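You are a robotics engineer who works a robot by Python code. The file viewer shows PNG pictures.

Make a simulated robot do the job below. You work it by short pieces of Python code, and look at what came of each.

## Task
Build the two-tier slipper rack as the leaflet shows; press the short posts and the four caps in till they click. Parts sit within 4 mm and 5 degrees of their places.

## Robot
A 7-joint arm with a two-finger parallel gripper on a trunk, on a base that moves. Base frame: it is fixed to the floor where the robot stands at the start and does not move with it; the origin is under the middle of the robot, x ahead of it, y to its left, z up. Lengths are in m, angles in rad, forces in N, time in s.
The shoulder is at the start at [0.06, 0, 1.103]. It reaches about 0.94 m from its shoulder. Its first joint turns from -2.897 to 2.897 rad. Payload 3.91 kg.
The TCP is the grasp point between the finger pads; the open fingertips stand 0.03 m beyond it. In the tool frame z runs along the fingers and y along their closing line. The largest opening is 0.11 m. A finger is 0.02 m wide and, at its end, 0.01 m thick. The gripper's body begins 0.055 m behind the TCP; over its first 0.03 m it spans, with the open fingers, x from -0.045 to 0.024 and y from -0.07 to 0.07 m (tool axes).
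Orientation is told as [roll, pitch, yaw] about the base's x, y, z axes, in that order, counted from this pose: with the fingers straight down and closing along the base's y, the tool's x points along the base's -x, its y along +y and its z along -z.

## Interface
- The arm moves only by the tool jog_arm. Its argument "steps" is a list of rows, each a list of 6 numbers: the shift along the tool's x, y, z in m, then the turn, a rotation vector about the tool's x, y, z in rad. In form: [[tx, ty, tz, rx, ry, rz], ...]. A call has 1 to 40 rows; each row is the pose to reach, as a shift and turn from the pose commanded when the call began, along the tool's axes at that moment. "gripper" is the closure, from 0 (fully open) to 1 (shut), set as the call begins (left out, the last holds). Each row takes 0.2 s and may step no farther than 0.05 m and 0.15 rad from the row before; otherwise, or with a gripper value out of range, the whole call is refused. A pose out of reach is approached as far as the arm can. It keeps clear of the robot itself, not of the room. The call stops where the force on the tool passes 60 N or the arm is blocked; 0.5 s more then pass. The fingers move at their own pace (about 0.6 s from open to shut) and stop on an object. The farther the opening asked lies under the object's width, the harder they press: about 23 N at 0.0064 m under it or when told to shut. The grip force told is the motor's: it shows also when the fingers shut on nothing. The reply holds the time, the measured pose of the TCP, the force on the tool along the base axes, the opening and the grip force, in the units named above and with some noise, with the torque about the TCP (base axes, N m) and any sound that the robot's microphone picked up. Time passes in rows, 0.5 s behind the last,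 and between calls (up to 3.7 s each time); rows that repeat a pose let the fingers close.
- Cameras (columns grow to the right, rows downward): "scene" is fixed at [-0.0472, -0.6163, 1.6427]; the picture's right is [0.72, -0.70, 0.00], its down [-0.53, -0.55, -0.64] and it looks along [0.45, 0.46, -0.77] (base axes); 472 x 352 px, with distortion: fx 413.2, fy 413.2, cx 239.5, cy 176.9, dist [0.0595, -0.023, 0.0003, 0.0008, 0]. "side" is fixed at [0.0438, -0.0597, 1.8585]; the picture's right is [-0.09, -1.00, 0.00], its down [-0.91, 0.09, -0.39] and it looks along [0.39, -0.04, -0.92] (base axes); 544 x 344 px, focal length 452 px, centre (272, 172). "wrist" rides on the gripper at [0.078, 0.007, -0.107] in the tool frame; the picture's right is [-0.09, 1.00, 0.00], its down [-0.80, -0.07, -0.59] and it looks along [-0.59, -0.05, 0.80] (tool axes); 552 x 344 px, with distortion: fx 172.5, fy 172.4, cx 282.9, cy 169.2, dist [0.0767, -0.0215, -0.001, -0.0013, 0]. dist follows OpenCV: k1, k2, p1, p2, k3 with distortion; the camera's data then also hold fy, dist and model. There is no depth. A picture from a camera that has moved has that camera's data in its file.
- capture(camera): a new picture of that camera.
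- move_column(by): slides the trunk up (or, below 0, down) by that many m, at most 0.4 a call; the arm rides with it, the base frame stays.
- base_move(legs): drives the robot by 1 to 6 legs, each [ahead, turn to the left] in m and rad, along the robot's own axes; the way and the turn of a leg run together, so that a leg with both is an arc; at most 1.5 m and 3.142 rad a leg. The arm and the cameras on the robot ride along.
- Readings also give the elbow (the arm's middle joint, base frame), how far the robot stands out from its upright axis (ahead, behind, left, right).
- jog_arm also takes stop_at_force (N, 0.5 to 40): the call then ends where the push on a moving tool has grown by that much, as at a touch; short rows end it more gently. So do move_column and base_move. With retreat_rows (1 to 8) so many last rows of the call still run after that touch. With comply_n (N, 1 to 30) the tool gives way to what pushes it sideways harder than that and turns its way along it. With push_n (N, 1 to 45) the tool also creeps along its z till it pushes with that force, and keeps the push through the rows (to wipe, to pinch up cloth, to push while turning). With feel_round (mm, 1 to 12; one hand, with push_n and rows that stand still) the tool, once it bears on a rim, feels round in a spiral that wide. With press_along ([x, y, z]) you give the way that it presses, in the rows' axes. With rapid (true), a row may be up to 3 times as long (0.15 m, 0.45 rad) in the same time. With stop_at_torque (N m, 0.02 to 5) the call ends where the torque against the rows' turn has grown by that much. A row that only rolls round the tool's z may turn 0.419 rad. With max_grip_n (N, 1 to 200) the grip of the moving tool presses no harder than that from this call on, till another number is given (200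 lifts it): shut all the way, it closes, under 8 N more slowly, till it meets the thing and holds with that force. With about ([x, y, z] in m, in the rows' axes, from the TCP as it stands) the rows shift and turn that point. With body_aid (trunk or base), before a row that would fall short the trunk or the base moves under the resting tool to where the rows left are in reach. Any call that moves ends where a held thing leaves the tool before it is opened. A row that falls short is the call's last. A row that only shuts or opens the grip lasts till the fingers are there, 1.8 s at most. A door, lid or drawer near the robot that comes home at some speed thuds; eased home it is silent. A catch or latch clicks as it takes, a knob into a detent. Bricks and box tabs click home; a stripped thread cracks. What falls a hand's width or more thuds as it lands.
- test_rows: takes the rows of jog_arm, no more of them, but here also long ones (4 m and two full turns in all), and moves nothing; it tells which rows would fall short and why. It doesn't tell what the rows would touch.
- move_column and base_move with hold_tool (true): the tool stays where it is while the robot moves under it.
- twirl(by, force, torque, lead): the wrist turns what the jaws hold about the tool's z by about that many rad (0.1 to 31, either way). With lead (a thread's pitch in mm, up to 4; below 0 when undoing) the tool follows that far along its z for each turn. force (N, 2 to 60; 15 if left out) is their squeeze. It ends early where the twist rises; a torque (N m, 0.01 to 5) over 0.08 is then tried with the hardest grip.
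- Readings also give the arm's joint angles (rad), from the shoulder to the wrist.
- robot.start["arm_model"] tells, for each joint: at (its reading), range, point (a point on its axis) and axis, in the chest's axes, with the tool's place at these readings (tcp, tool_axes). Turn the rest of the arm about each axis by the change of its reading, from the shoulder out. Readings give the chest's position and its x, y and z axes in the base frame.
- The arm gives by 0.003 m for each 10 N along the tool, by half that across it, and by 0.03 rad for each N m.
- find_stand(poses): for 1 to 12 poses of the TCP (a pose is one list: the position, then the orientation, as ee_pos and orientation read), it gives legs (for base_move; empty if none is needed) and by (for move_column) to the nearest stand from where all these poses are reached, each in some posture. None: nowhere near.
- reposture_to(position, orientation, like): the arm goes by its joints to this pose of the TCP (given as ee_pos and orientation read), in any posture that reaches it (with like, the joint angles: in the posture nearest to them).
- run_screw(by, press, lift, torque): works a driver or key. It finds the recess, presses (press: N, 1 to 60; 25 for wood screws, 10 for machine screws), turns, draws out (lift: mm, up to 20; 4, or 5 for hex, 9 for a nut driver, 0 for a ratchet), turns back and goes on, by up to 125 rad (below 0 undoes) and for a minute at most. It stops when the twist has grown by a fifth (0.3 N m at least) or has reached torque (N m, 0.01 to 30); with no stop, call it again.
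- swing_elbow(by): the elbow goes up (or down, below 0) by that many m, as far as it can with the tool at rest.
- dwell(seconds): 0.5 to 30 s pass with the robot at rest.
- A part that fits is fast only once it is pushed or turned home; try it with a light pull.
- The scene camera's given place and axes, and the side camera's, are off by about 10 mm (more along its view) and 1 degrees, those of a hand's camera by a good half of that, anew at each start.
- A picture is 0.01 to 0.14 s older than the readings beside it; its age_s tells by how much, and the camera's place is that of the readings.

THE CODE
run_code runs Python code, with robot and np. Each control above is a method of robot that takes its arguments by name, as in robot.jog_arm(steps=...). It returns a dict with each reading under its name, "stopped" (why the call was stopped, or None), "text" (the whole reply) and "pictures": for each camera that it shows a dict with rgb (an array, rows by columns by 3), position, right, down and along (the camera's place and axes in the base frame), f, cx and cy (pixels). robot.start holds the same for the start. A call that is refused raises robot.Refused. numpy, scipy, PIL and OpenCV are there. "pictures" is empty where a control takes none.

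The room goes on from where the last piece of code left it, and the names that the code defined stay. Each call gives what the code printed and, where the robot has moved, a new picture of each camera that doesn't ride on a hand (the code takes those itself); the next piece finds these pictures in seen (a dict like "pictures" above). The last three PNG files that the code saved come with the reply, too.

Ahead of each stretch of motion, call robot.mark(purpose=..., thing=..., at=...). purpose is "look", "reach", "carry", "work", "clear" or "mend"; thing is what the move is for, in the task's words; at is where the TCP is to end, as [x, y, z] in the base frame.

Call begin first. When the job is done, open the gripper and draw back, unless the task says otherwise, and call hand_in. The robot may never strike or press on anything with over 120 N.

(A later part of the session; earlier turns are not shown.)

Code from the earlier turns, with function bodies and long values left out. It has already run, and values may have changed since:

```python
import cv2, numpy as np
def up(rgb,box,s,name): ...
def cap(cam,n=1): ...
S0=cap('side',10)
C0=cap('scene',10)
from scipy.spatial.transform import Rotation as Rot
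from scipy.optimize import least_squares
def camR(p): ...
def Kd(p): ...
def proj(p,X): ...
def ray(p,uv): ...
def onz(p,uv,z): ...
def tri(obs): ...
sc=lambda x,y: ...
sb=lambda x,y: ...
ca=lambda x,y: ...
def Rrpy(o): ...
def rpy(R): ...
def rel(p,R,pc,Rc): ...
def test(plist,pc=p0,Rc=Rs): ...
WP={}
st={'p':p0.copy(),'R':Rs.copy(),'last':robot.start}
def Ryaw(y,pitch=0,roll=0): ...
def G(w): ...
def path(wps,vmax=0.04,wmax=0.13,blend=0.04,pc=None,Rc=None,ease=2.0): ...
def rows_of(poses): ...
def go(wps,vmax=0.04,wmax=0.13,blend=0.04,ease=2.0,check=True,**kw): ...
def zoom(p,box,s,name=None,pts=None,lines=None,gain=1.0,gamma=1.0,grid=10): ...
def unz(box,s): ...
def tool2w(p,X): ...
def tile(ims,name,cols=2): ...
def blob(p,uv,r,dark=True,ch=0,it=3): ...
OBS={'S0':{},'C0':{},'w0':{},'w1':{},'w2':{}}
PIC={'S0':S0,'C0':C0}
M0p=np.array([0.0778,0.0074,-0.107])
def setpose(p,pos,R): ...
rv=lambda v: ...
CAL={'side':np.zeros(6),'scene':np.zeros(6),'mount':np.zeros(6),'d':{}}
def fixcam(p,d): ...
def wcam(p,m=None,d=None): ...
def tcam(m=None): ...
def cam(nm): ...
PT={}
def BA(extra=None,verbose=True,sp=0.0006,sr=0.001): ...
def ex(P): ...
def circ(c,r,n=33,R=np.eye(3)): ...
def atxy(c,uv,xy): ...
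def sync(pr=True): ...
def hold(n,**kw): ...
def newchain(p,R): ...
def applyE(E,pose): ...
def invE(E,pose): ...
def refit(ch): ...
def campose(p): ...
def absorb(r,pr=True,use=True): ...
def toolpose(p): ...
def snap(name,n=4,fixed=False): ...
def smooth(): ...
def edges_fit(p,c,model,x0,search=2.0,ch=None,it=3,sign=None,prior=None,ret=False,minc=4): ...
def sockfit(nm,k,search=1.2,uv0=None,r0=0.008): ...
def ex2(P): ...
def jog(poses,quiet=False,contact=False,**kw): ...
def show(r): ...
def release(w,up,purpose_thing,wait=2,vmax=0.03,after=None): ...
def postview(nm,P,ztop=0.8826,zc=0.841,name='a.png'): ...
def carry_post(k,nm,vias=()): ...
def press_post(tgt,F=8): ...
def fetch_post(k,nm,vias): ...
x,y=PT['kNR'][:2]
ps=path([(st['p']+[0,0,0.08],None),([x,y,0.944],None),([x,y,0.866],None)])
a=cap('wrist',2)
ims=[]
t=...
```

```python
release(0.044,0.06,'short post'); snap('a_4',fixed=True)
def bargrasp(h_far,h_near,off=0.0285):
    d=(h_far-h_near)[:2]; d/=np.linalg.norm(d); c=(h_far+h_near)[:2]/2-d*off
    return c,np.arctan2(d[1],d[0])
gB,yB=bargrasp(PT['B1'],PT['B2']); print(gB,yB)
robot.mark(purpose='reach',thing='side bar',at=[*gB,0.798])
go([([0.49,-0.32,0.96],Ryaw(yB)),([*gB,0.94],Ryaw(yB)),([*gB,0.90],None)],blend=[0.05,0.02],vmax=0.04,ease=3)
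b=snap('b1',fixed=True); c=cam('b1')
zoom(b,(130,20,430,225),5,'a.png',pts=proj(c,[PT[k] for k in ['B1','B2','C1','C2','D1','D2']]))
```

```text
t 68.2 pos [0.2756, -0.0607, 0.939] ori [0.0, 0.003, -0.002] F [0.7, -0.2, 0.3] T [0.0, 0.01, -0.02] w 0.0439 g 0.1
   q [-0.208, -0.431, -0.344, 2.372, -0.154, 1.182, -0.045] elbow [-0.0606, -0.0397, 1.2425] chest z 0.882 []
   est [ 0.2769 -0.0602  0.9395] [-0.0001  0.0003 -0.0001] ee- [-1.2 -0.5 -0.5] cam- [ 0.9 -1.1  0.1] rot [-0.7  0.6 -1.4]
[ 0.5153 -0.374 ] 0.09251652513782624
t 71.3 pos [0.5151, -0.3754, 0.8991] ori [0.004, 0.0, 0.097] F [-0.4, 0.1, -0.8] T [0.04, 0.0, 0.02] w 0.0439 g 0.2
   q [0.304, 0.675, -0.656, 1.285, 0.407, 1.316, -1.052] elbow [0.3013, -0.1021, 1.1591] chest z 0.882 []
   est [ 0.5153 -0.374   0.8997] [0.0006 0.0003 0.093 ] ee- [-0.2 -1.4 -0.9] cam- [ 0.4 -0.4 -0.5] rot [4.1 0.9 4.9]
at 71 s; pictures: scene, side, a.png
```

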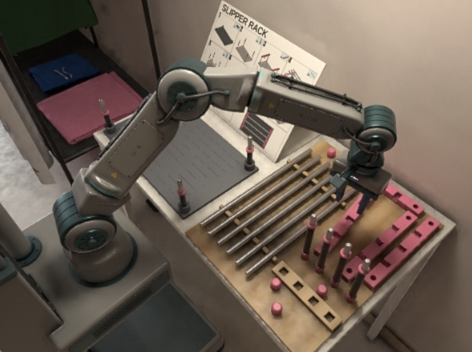

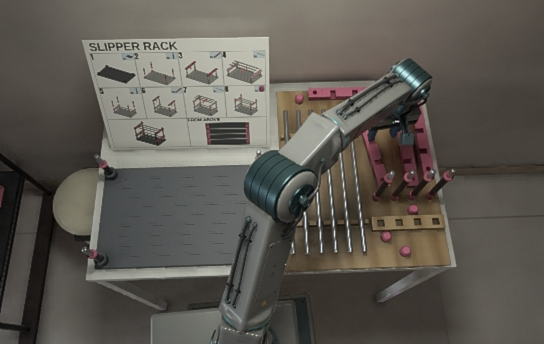

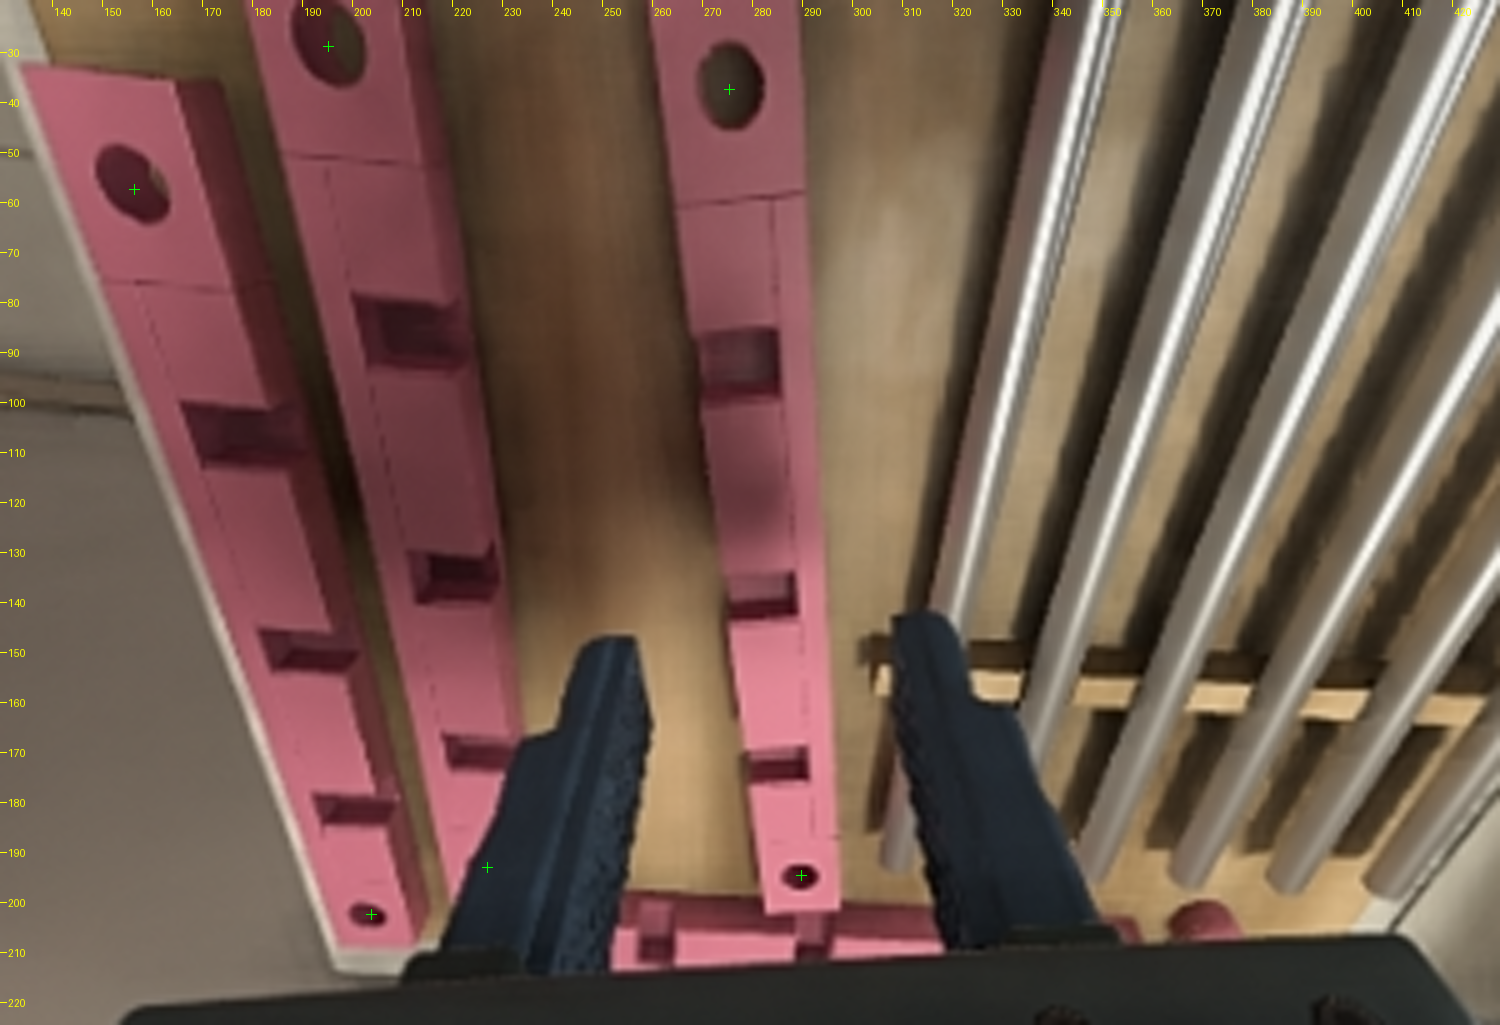

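```python
def bestpose(E,nom,meas):
    t,R=applyE(E,nom); wr=t-R@[0,0,0.205]; t2=wr+meas[1]@[0,0,0.205]
    return 0.5*(t2+meas[0]),meas[1]
def toolpose(p):
    if 'tp' in p: return p['tp']
    if 'ch' in p:
        if 'meas' not in p:
            pc=campose(p); Re=Rrpy(p['ori']); p['meas']=((pc[0]+p['ee'])/2,pc[1]@rv(Rot.from_matrix(pc[1].T@Re).as_rotvec()/2))
        return bestpose(p['E'],p['nom'],p['meas'])
    return campose(p)
def holefit(nm,P,r0=0.0064,search=1.5,ch=(1,-1,0),c=None,pic=None):
    p=pic or WP.get(nm) or PIC[nm]; c=c or cam(nm); z=P[2]
    x,rms=edges_fit(p,c,lambda x:[circ([x[0],x[1],z],x[2],41)],[P[0],P[1],r0],search=search,sign=[-1],prior=[.01,.01,.001],ch=ch,minc=2)
    return x,rms,proj(c,[x[0],x[1],z])[0]
OBS['b1']={}; ims=[]
for k in ['B1','B2','C2','D1','D2']:
    x,rms,uv=holefit('b1',PT[k],ch=(1,0,0)); print(k,x,round(rms,2),uv,PT[k]); OBS['b1'][k]=(*uv,.2)
    ims.append(zoom(b,(uv[0]-14,uv[1]-14,uv[0]+14,uv[1]+14),11,lines=[proj(cam('b1'),circ([x[0],x[1],PT[k][2]],x[2]))]))
tile(ims,'a.png',3)
OBS['g2']={'B2':(*blob(WP['g2'],(301.6,194.6),5.5),.2)}
smooth(); BA(ex2,verbose=False,sp=.0004,sr=.001)
for k in ['B1','B2','C1','C2','D1','D2','A1','A2','kFL','kNL','kFR','kNR','s1','l1']: print(k,PT[k])
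print(CAL['d'])
c=cam('b1'); zb=PT['B1'][2]
def barframe(hf,hn):
    d=(hf-hn); d[2]=0; d/=np.linalg.norm(d); return (hf+hn)/2,np.c_[d,np.cross([0,0,1],d),[0,0,1]]
o,Rb=barframe(PT['B1'].copy(),PT['B2'].copy())
seg=lambda a,b,n=30:np.linspace(a,b,n)
x,rms=edges_fit(b,c,lambda x:[seg([-.11,x[0],0],[.115,x[0],0],60)@Rb.T+o,seg([-.11,x[1],0],[-.07,x[1],0])@Rb.T+o,seg([.07,x[1],0],[.12,x[1],0])@Rb.T+o,seg([x[2],-.008,0],[x[2],.008,0])@Rb.T+o],[.014,-.014,.128],ch=(1,-1,0),minc=2); print('edges',x,rms)
f=unz((130,20),5)
for nm,uv in dict(n1a=(776,327),n1b=(780,402),n2a=(795,571),n2b=(797,617),n3a=(807,747),n3b=(809,779)).items(): print(nm,Rb.T@(onz(c,[f(*uv)],zb)[0]-o))
```

```text
B1 [ 0.653  -0.3612  0.0063] 0.09 [289.533  194.9344] [ 0.653  -0.3613  0.7855]
B2 [ 0.4339 -0.3815  0.0066] 0.16 [275.6135  36.9667] [ 0.4344 -0.3815  0.7855]
C2 [ 0.4289 -0.4572  0.0067] 0.09 [195.3262  27.8621] [ 0.4293 -0.4575  0.7854]
D1 [ 0.6722 -0.5172  0.0062] 0.1 [202.9725 202.5871] [ 0.6724 -0.5171  0.7855]
D2 [ 0.4526 -0.5036  0.0066] 0.23 [156.1428  56.5542] [ 0.453  -0.5041  0.7855]
cost 41.325499297793115 n 367 - 183
side [ 0.0035  0.001  -0.0076 -0.0027  0.0168 -0.0038] 
scene [ 0.0002  0.0078 -0.0095  0.0056  0.003   0.0038] 
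mount [ 0.0053 -0.      0.0033  0.0014 -0.0092  0.0025] sd [0.0004 0.0003 0.0005 0.0013 0.0013 0.0009]
B1 [ 0.6529 -0.3612  0.7855]
B2 [ 0.434  -0.3816  0.7856]
C1 [ 0.6484 -0.4714  0.7855]
C2 [ 0.4291 -0.4574  0.7854]
D1 [ 0.6721 -0.517   0.7855]
D2 [ 0.4528 -0.5039  0.7854]
A1 [ 0.706  -0.2455  0.7855]
A2 [ 0.6912 -0.4649  0.7855]
kFL [0.521  0.3057 0.7903]
kNL [0.3018 0.3195 0.7903]
kFR [ 0.4973 -0.0733  0.7905]
kNR [ 0.2785 -0.0592  0.7903]
s1 [ 0.3247 -0.3568  0.8826]
l1 [ 0.3942 -0.3604  0.9341]
{'w0': array([ 0.0001,  0.0002, -0.0001,  0.0005,  0.    ,  0.0005]), 'w1': array([ 0.0002,  0.0001,  0.0001,  0.0002, -0.0003,  0.0001]), 'w2': array([ 0.0001, -0.    ,  0.0001, -0.0004, -0.0003, -0.0004]), 'g1': array([-0.0003, -0.0005, -0.0003, -0.0004,  0.    , -0.0001]), 'm1': array([-0.0004, -0.0001,  0.0001, -0.    ,  0.0004, -0.0004]), 'h1': array([-0.0001, -0.    , -0.    , -0.    ,  0.0001,  0.    ]), 'h2': array([ 0.0002, -0.    ,  0.0001, -0.    , -0.0002, -0.    ]), 'h3': array([ 0.0002,  0.0002,  0.0001,  0.0002, -0.0002, -0.    ]), 'b1': array([ 0.0002, -0.0002,  0.    , -0.0002,  0.0002,  0.0003]), 'g2': array([-0.0001,  0.0001, -0.0001,  0.0001,  0.0001,  0.0001])}
edges [ 0.014  -0.014   0.1278] 0.09492153762945227
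n1a [-0.0676  0.0056 -0.    ]
n1b [-0.0514  0.0053 -0.    ]
n2a [-0.0075  0.006  -0.    ]
n2b [ 0.0065  0.0057 -0.    ]
n3a [ 0.0527  0.0059 -0.    ]
n3b [ 0.0658  0.0058 -0.    ]
at 71 s; pictures: a.png
```

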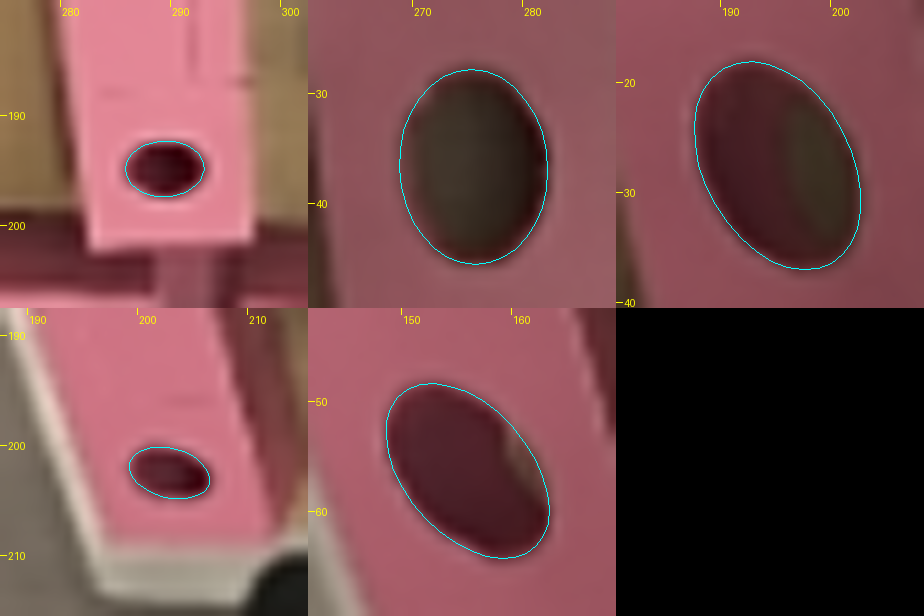

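```python
gB,yB=bargrasp(PT['B1'],PT['B2'],0.03)
print('D side',[Rb.T@(onz(c,[f(*uv)],z)[0]) for uv,z in[((176,81),zb),((220,82),0.765),((220,82),0.7675)]])
go([([*gB,0.7995],Ryaw(yB-0.002))],vmax=0.025,ease=2.5)
b2=snap('b2',fixed=True); F0=st['last']['wrist_force']
r=hold(1,gripper=1.0,contact=True)
b3=snap('b3'); c=cam('b3')
x,rms,uv=holefit('b3',PT['B2'],search=3,ch=(1,-1,0)); print(x,rms,uv)
zoom(b3,(200,0,370,220),6,'a.png',lines=[proj(c,circ([x[0],x[1],zb],x[2]))])
```

```text
D side [array([ 0.3885, -0.5266,  0.7855]), array([ 0.3886, -0.5282,  0.765 ]), array([ 0.3886, -0.5271,  0.7675])]
t 73.1 pos [0.5136, -0.3742, 0.799] ori [0.004, 0.0, 0.097] F [-0.6, 0.3, 0.7] T [0.0, -0.01, 0.0] w 0.0439 g 0.1
   q [0.321, 0.759, -0.593, 1.431, 0.45, 1.091, -1.094] elbow [0.3251, -0.1115, 1.1374] chest z 0.882 []
   est [ 0.5136 -0.3742  0.7992] [0.0005 0.     0.0917] ee- [ 0.  -0.  -0.5] cam- [ 0.7 -0.8 -0.1] rot [4.3 0.3 4.8]
t 73.6 pos [0.5136, -0.3741, 0.7991] ori [0.004, 0.0, 0.097] F [-1.1, 0.2, -0.1] T [0.03, 0.01, -0.02] w 0.0273 g 23.3
   q [0.321, 0.759, -0.593, 1.431, 0.45, 1.091, -1.094] elbow [0.3251, -0.1115, 1.1374] chest z 0.882 ['mean force: [-0.05, -0.11, -0.06]']
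   est [ 0.5136 -0.3742  0.7992] [0.0005 0.     0.0917] ee- [-0.   0.1 -0.1] cam- [ 0.6 -0.8  0.2] rot [3.7 0.2 4.5]
[ 0.4333 -0.3805  0.0057] 0.6356622343368558 [271.666   41.4766]
at 74 s; pictures: scene, side, a.png
```

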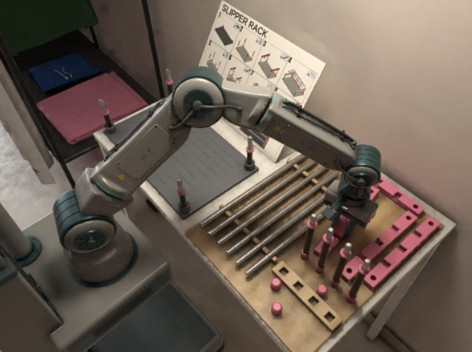

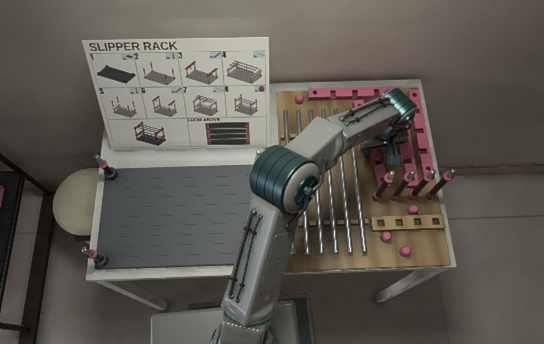

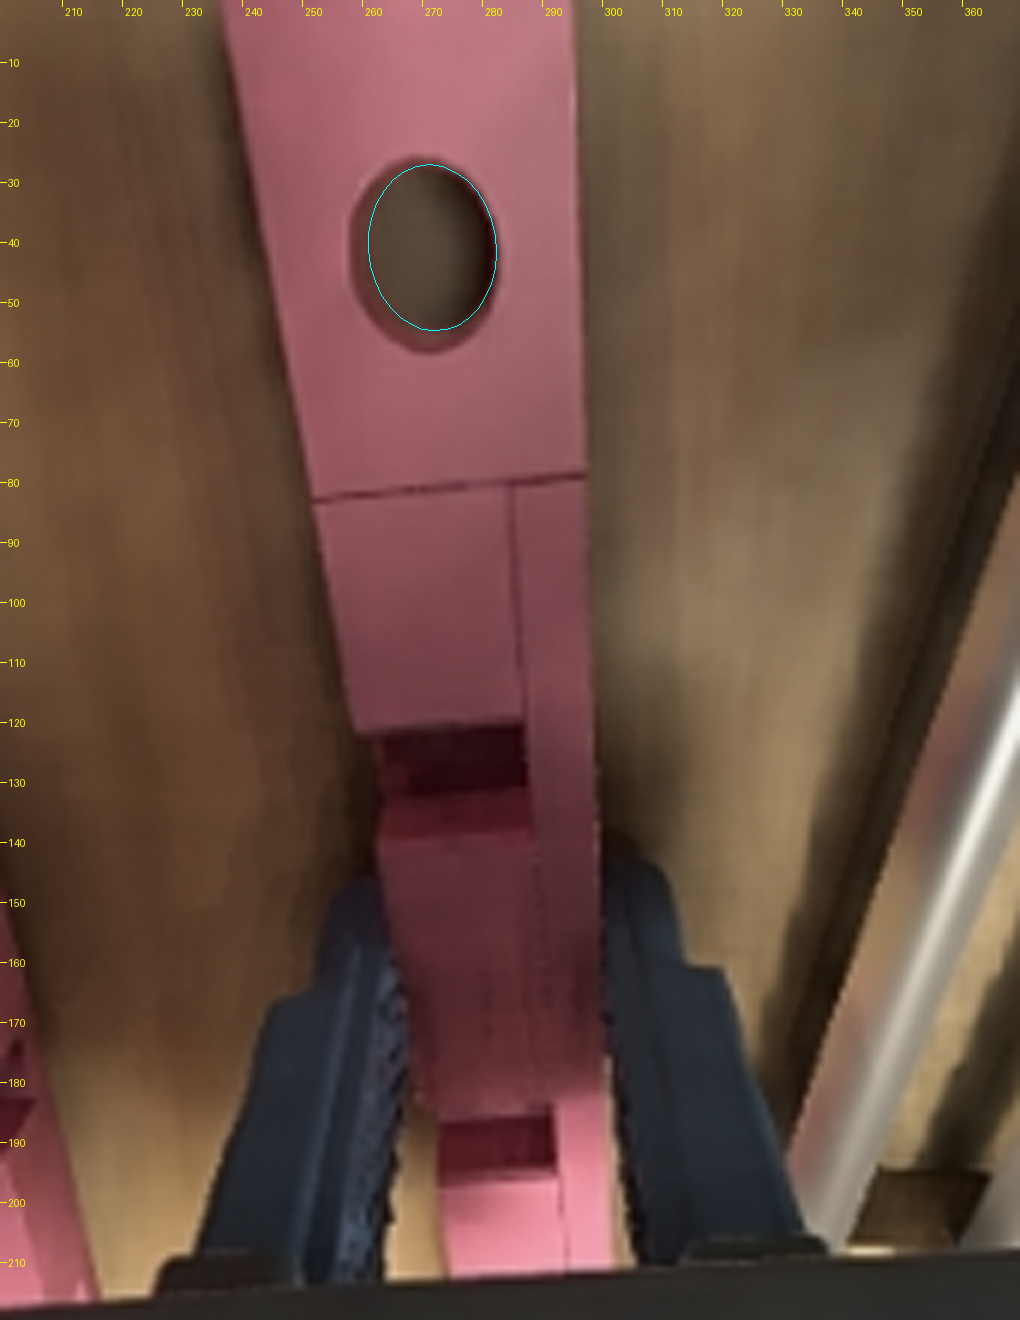

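```python
def shift(a,b,uv,r=10):
    """subpixel shift of patch from picture a to b"""
    u,v=int(round(uv[0])),int(round(uv[1]))
    A=a['f32'].mean(2).astype(np.float32); B=b['f32'].mean(2).astype(np.float32)
    X,Y=np.meshgrid(np.arange(u-r,u+r+1,dtype=np.float32),np.arange(v-r,v+r+1,dtype=np.float32)); T=A[v-r:v+r+1,u-r:u+r+1]
    def res(x): return (cv2.remap(B,X+np.float32(x[0]),Y+np.float32(x[1]),cv2.INTER_CUBIC)*x[2]+x[3]-T).ravel()
    from scipy.ndimage import map_coordinates
    Bs=B[v-r-8:v+r+9,u-r-8:u+r+9].astype(float)
    def res(x): return (map_coordinates(Bs,[Y-(v-r-8)+x[1],X-(u-r-8)+x[0]],order=3)*x[2]+x[3]-T).ravel()
    s=least_squares(res,[0,0,1,0],loss='soft_l1',f_scale=5); return s.x[:2].round(2),round(float(np.sqrt(np.mean(s.fun**2))),1)
S1=cap('side',8); C1=cap('scene',8)
for nm,uv in [('NL corner',(97,266)),('NR corner',(267,260)),('FR corner',(267,168)),('FL',(104,178)),('far edge',(150,166)),('near edge',(150,266)),('rods',(300,135))]: print(nm,shift(S0,S1,uv,4),shift(S0,WP['h3']['side'],uv,4))
for nm,uv in [('NR corner',(184,216)),('NL',(106,132)),('rods',(208,225))]: print(nm,shift(C0,C1,uv,4),shift(C0,WP['h3']['scene'],uv,4))
ims=[]
for nm,k in [('a1','kFL'),('a_g3','kNL'),('a_g4','kFR'),('a_4','kNR')]:
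    c=cam(nm); P=PT[k]; ls=[proj(c,circ([P[0],P[1],z],r)) for z,r in[(0.7903,.015),(0.845,.011),(0.8865,.004),(0.8835,.0056)]]
    ims.append(zoom(WP[nm],(263,92,303,156),10,lines=ls,gamma=.7))
tile(ims,'a.png',4)
ims=[]
for p,key in[(S1,'side'),(C1,'scene')]:
    c=fixcam(p,CAL[key])
    for k in['kFL','kNL','kFR','kNR']:
        P=PT[k]; ls=[proj(c,circ([P[0],P[1],z],r)) for z,r in[(0.7903,.015),(0.845,.011),(0.8865,.004)]]; uv=ls[1].mean(0)
        ims.append(zoom(p,(uv[0]-16,uv[1]-18,uv[0]+16,uv[1]+20),12,lines=ls,gamma=.7))
tile(ims,'b.png',4)
```

```text
NL corner (array([0.24, 0.65]), 14.0) (array([0.51, 0.36]), 15.8)
NR corner (array([2.75, 1.66]), 54.2) (array([ 0.4 , -0.16]), 6.9)
FR corner (array([-3.55, -0.67]), 41.8) (array([0.15, 0.5 ]), 14.2)
FL (array([0.45, 0.18]), 20.8) (array([-0.08, -0.08]), 21.8)
far edge (array([-5.6 ,  0.91]), 2.9) (array([0.29, 0.14]), 3.0)
near edge (array([-3.45,  0.7 ]), 3.2) (array([-2.17,  0.25]), 5.8)
rods (array([3.54, 0.8 ]), 28.5) (array([-0., -0.]), 0.4)
NR corner (array([-0.56,  0.76]), 11.5) (array([0.39, 0.22]), 5.1)
NL (array([-0.36,  0.01]), 20.7) (array([-0.12,  0.05]), 23.1)
rods (array([ 1.18, -0.43]), 26.6) (array([ 0.01, -0.06]), 1.6)
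at 74 s; pictures: a.png, b.png
```

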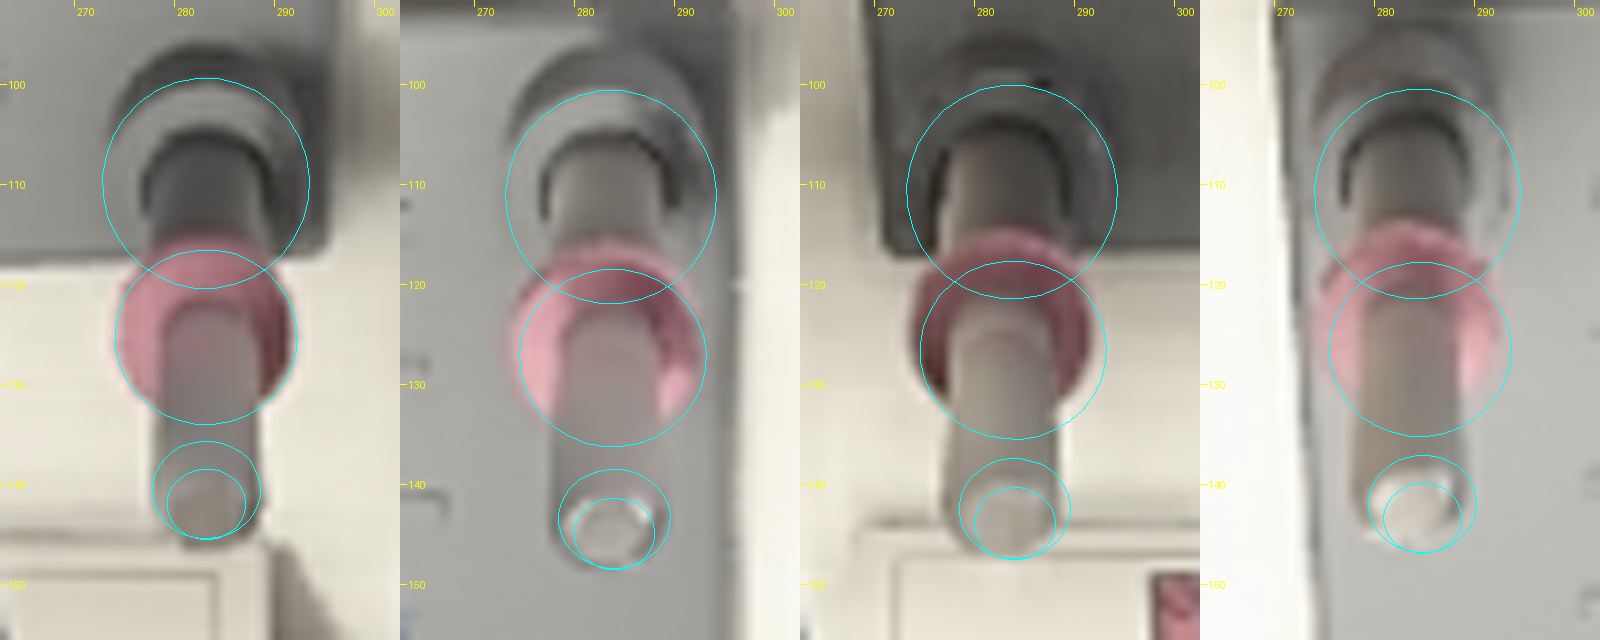

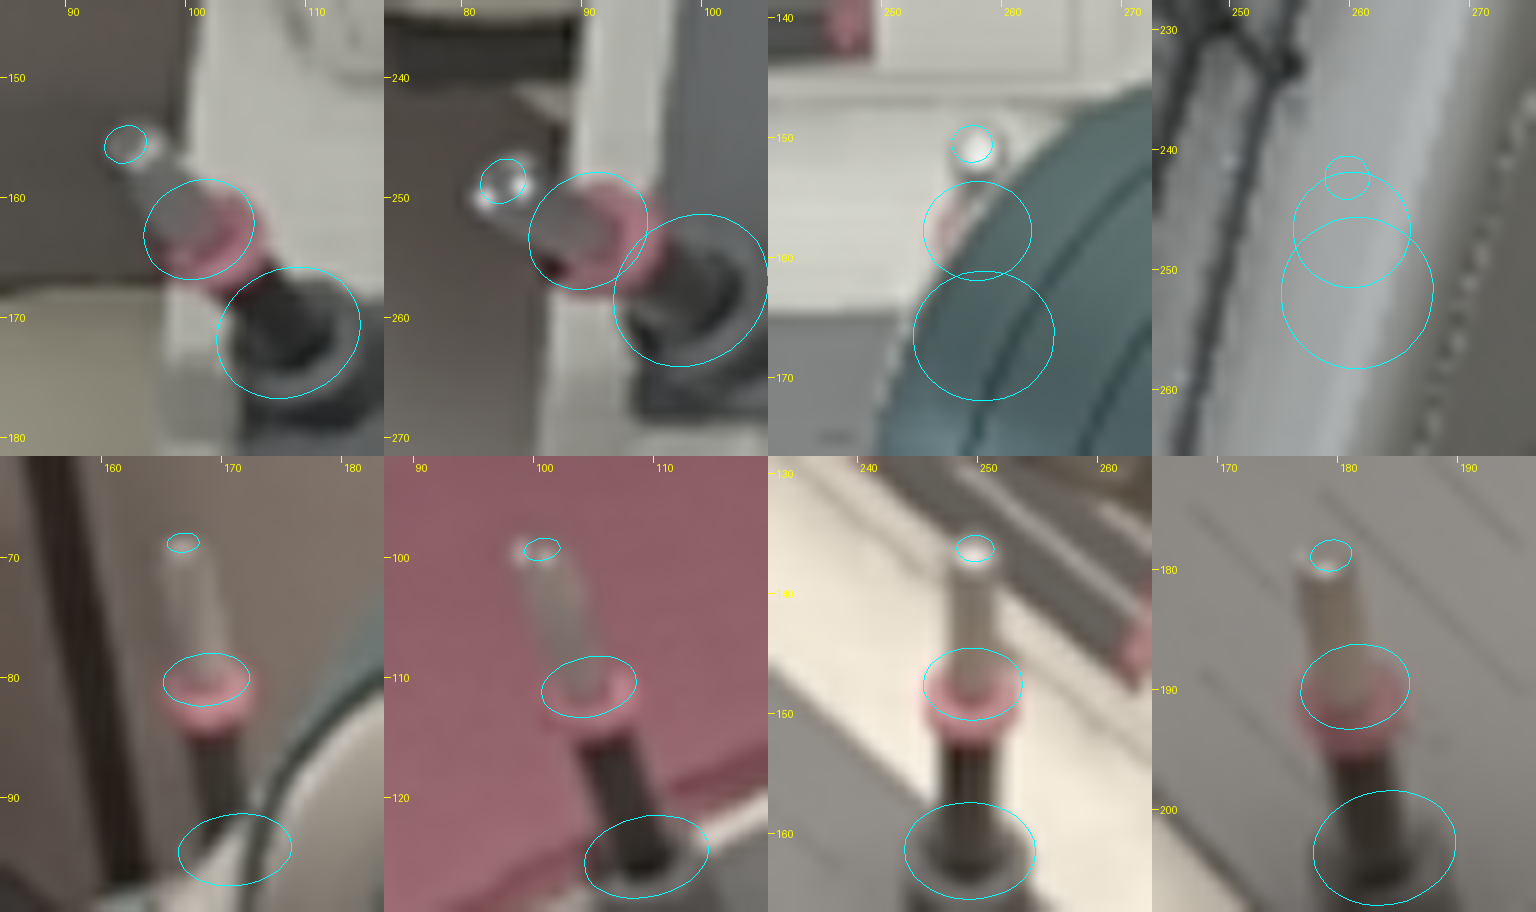

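```python
yR=-0.0628
robot.mark(purpose='carry',thing='side bar',at=[0.381,0.3145,0.878])
p=st['p'].copy()
go([([p[0],p[1],0.975],None),([0.40,-0.12,0.978],Ryaw(0)),([0.35,0.255,0.965],Ryaw(yR))],blend=[0.04,0.1],vmax=0.04,ease=3)
m=snap('m2',fixed=True); c=cam('m2')
ls=[]
for k in['kFL','kNL']:
    P=PT[k]; ls+=[proj(c,circ([P[0],P[1],z],r)) for z,r in[(0.7903,.015),(0.8445,.0105),(0.886,.004)]]
zoom(m,(200,0,400,220),6,'a.png',lines=ls)
zoom(m,(290,140,350,220),14,'b.png',lines=ls)
```

```text
t 78.8 pos [0.3492, 0.2573, 0.9652] ori [-0.001, 0.005, -0.065] F [0.5, -0.1, -1.2] T [-0.02, 0.02, 0.0] w 0.0273 g 23.2
   q [-0.668, 0.024, 0.056, 1.916, 0.002, 1.204, 0.785] elbow [0.0947, 0.0324, 1.2628] chest z 0.883 []
   est [0.35   0.2551 0.9649] [-0.0001  0.0007 -0.0628] ee- [-0.8  2.3  0.2] cam- [-0.4  0.8  0.2] rot [-1.2  5.2 -1.2]
at 79 s; pictures: scene, side, a.png, b.png
```

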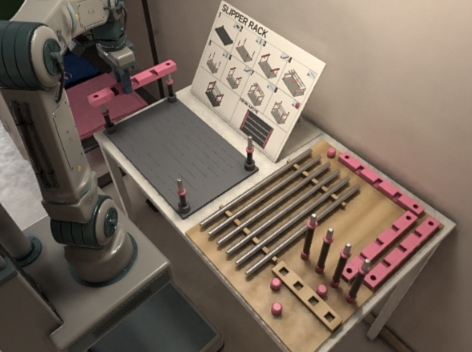

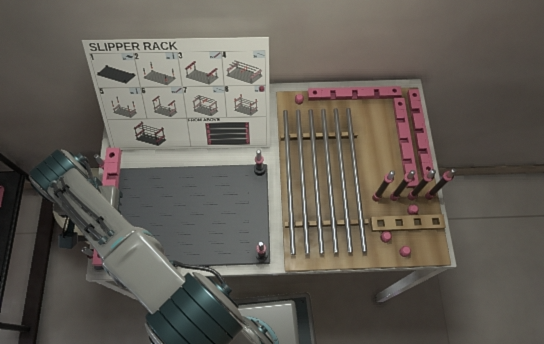

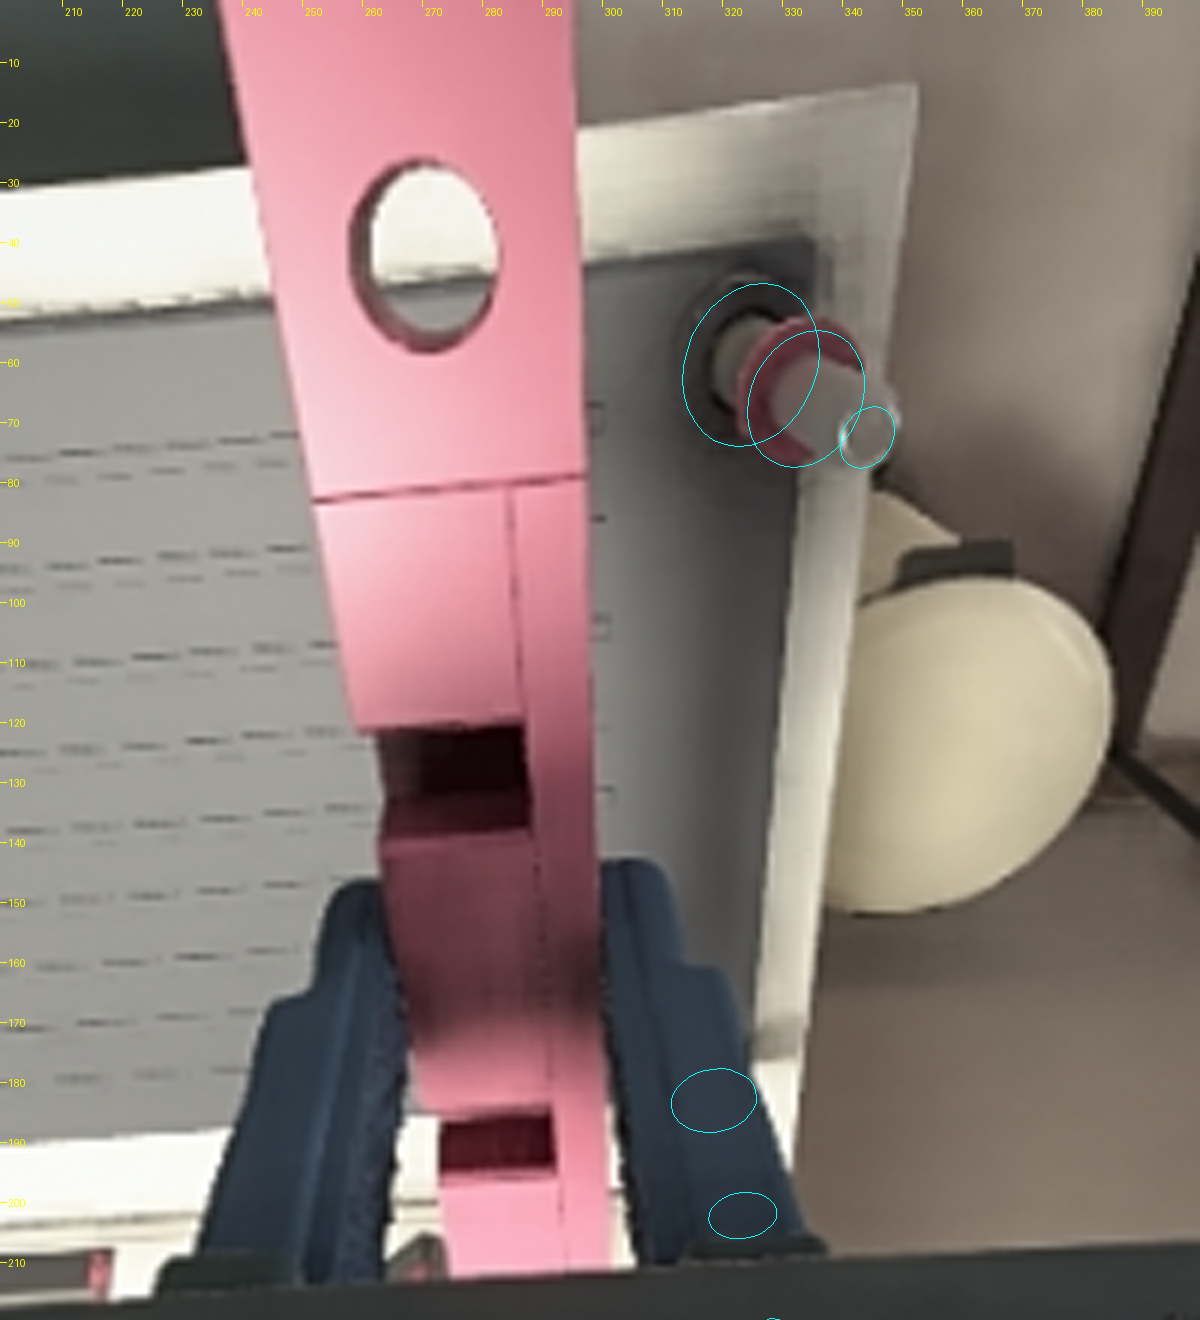

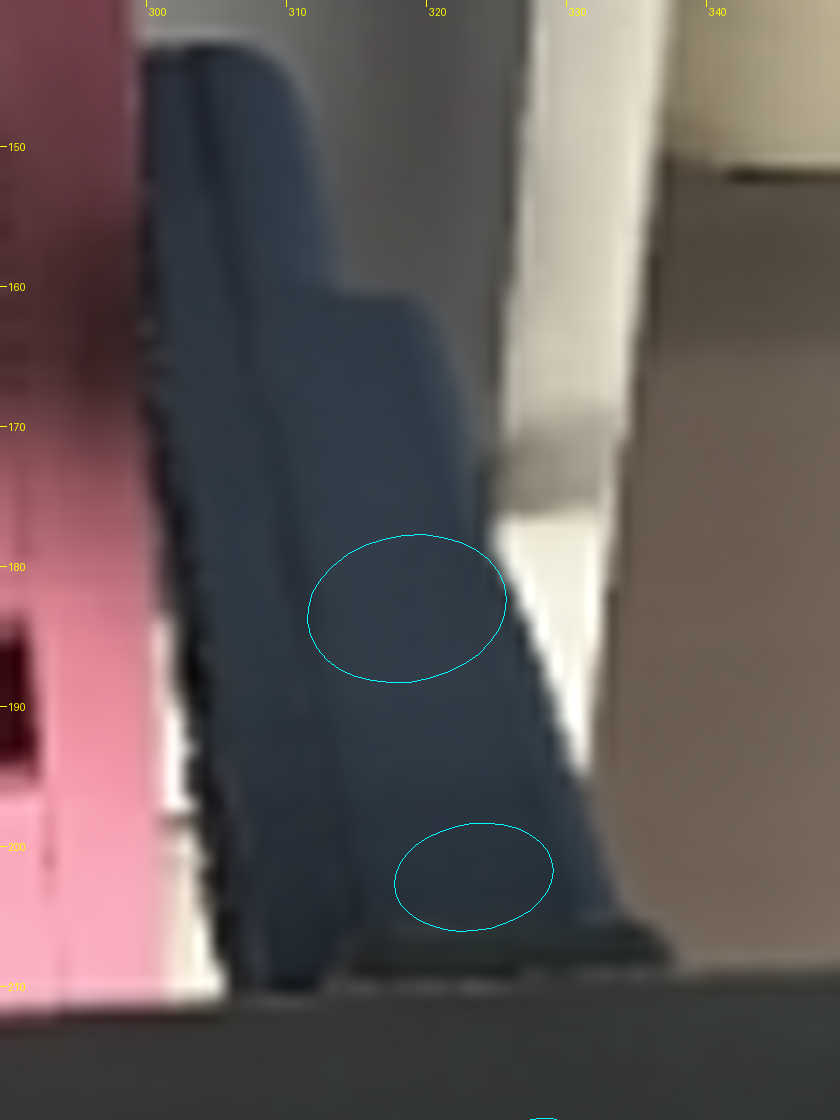

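```python
def bar_in_hand(p,zt=0.0137,x0=0.08,show=None,w=0.014):
    tc=tcam()
    def model(x):
        hx,hy,a,ww,r=x; o=np.array([hx,hy,zt]); Rz=rv([0,0,a])
        L=lambda s,t0,t1:seg([t0,s*ww,0],[t1,s*ww,0],25)@Rz.T+o
        return [circ(o,r,41),L(1,.012,-.04),L(-1,.012,-.04),L(1,-.122,-.135),L(-1,-.122,-.135)]
    x=[x0,0,0,w,0.0066]
    for s in(2.5,1.5):
        x,rms=edges_fit(p,tc,model,x,search=s,ch=(1,-1,0),minc=2,prior=[.01,.01,.05,.002,.0002])
    if show: zoom(p,(220,0,330,220),6,show,lines=[proj(tc,c_) for c_ in model(x)])
    return x,rms
xb,rms=bar_in_hand(m,show='a.png'); print('bar in hand',xb,rms)
# plate edges
c=cam('m2'); zp=0.767
def plate_fit(p,c,P0,segs,search=2.5):
    def model(x):
        Rz=rv([0,0,x[2]]); o=np.array([x[0],x[1],0])
        return [seg(a,b,40)@Rz.T+o for a,b in segs(x)]
    x,rms=edges_fit(p,c,model,P0,search=search,minc=8); return x,rms,[proj(c,c_) for c_ in model(x)]
f=unz((200,0),6); cn=onz(c,[f(815,234)],zp)[0]; print('corner',cn)
x,rms,ls=plate_fit(m,c,[cn[0],cn[1],yR],lambda x:[([0.05,0,zp],[0.19,0,zp]),([0,-0.012,zp],[0,-0.06,zp]),([0,-0.15,zp],[0,-0.30,zp])]); print(x,rms,'tool yaw',rpy(toolpose(m)[1]))
zoom(m,(60,0,400,220),4,'b.png',lines=ls)
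```

```text
bar in hand [0.0802 0.0002 0.0031 0.014  0.0063] 0.22019613734584087
corner [0.2816 0.3381 0.767 ]
[ 0.2815  0.3395 -0.0661] 0.2361528557711171 tool yaw [-0.0015  0.0051 -0.064 ]
at 79 s; pictures: a.png, b.png
```

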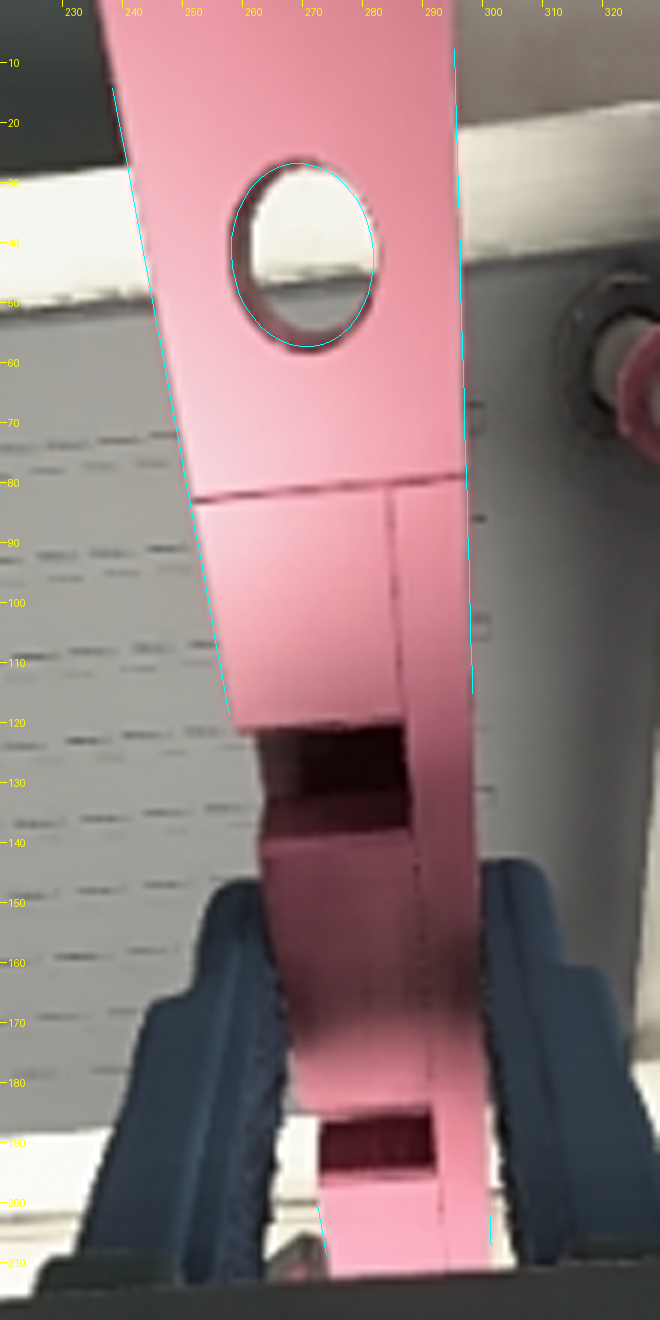

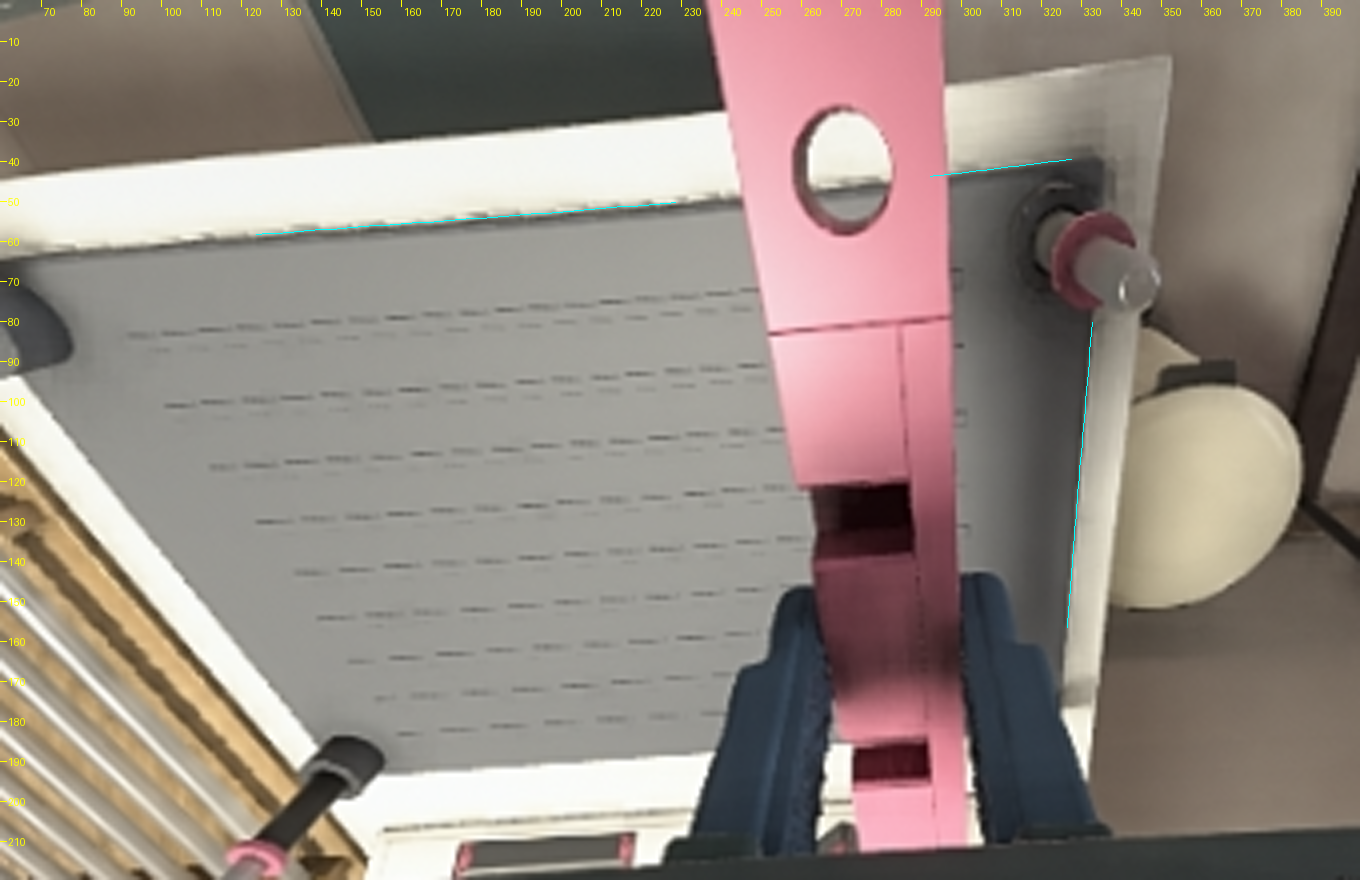

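```python
def bar_tcp(pin,yaw,hx,hy): 
    return (np.array([pin[0],pin[1],0])-Ryaw(yaw)@[hx,hy,0])[:2]
T=bar_tcp([0.3013,0.3194],yR,xb[0],xb[1]); print(T)
go([([*T,0.945],Ryaw(yR,-0.002)),([*T,0.927],None)],vmax=0.025,blend=0.012)
h=snap('hb1',fixed=True); c=cam('hb1'); t,R=toolpose(h)
def throughview(nm,xb,zpin,zt=0.0137,name='a.png'):
    h=WP[nm]; t,R=toolpose(h); tc=tcam(); dz=t[2]-zpin
    ls=[proj(tc,circ([xb[0],xb[1],z],r)) for z,r in[(zt,.0066),(dz,.004),(dz+.003,.0056)]]; uv=ls[0].mean(0)
    return zoom(h,(uv[0]-22,uv[1]-24,uv[0]+22,uv[1]+24),20,name,lines=ls,grid=5)
throughview('hb1',xb,0.886)
ims=[]
for key in['side','scene']:
    cc=fixcam(h[key],CAL[key])
    for dx,k in[(0,'kNL'),(-0.2195,'kFL')]:
        P=PT[k]; ls=[proj(cc,circ([xb[0]+dx,xb[1]+dx*xb[2],.0137],.0066)@R.T+t),proj(cc,circ([P[0],P[1],.8445],.0105)),proj(cc,circ([P[0],P[1],.886],.004))]; uv=ls[2].mean(0)
        ims.append(zoom(h[key],(uv[0]-20,uv[1]-20,uv[0]+20,uv[1]+20),14,lines=ls,gamma=.7))
tile(ims,'b.png')
```

```text
[0.3814 0.3142]
t 80.5 pos [0.3795, 0.3153, 0.9268] ori [-0.002, -0.006, -0.063] F [0.0, -1.1, -0.7] T [-0.01, 0.02, 0.02] w 0.0273 g 23.1
   q [-0.771, 0.208, 0.01, 1.801, -0.007, 1.129, 0.846] elbow [0.141, 0.081, 1.2455] chest z 0.8827 []
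   est [0.3811 0.3143 0.927 ] [-0.0001 -0.0024 -0.0624] ee- [-1.9  1.1 -0.2] cam- [-0.9  0.2 -0.1] rot [-2.6 -3.8 -0.9]
at 80 s; pictures: scene, side, a.png, b.png
```

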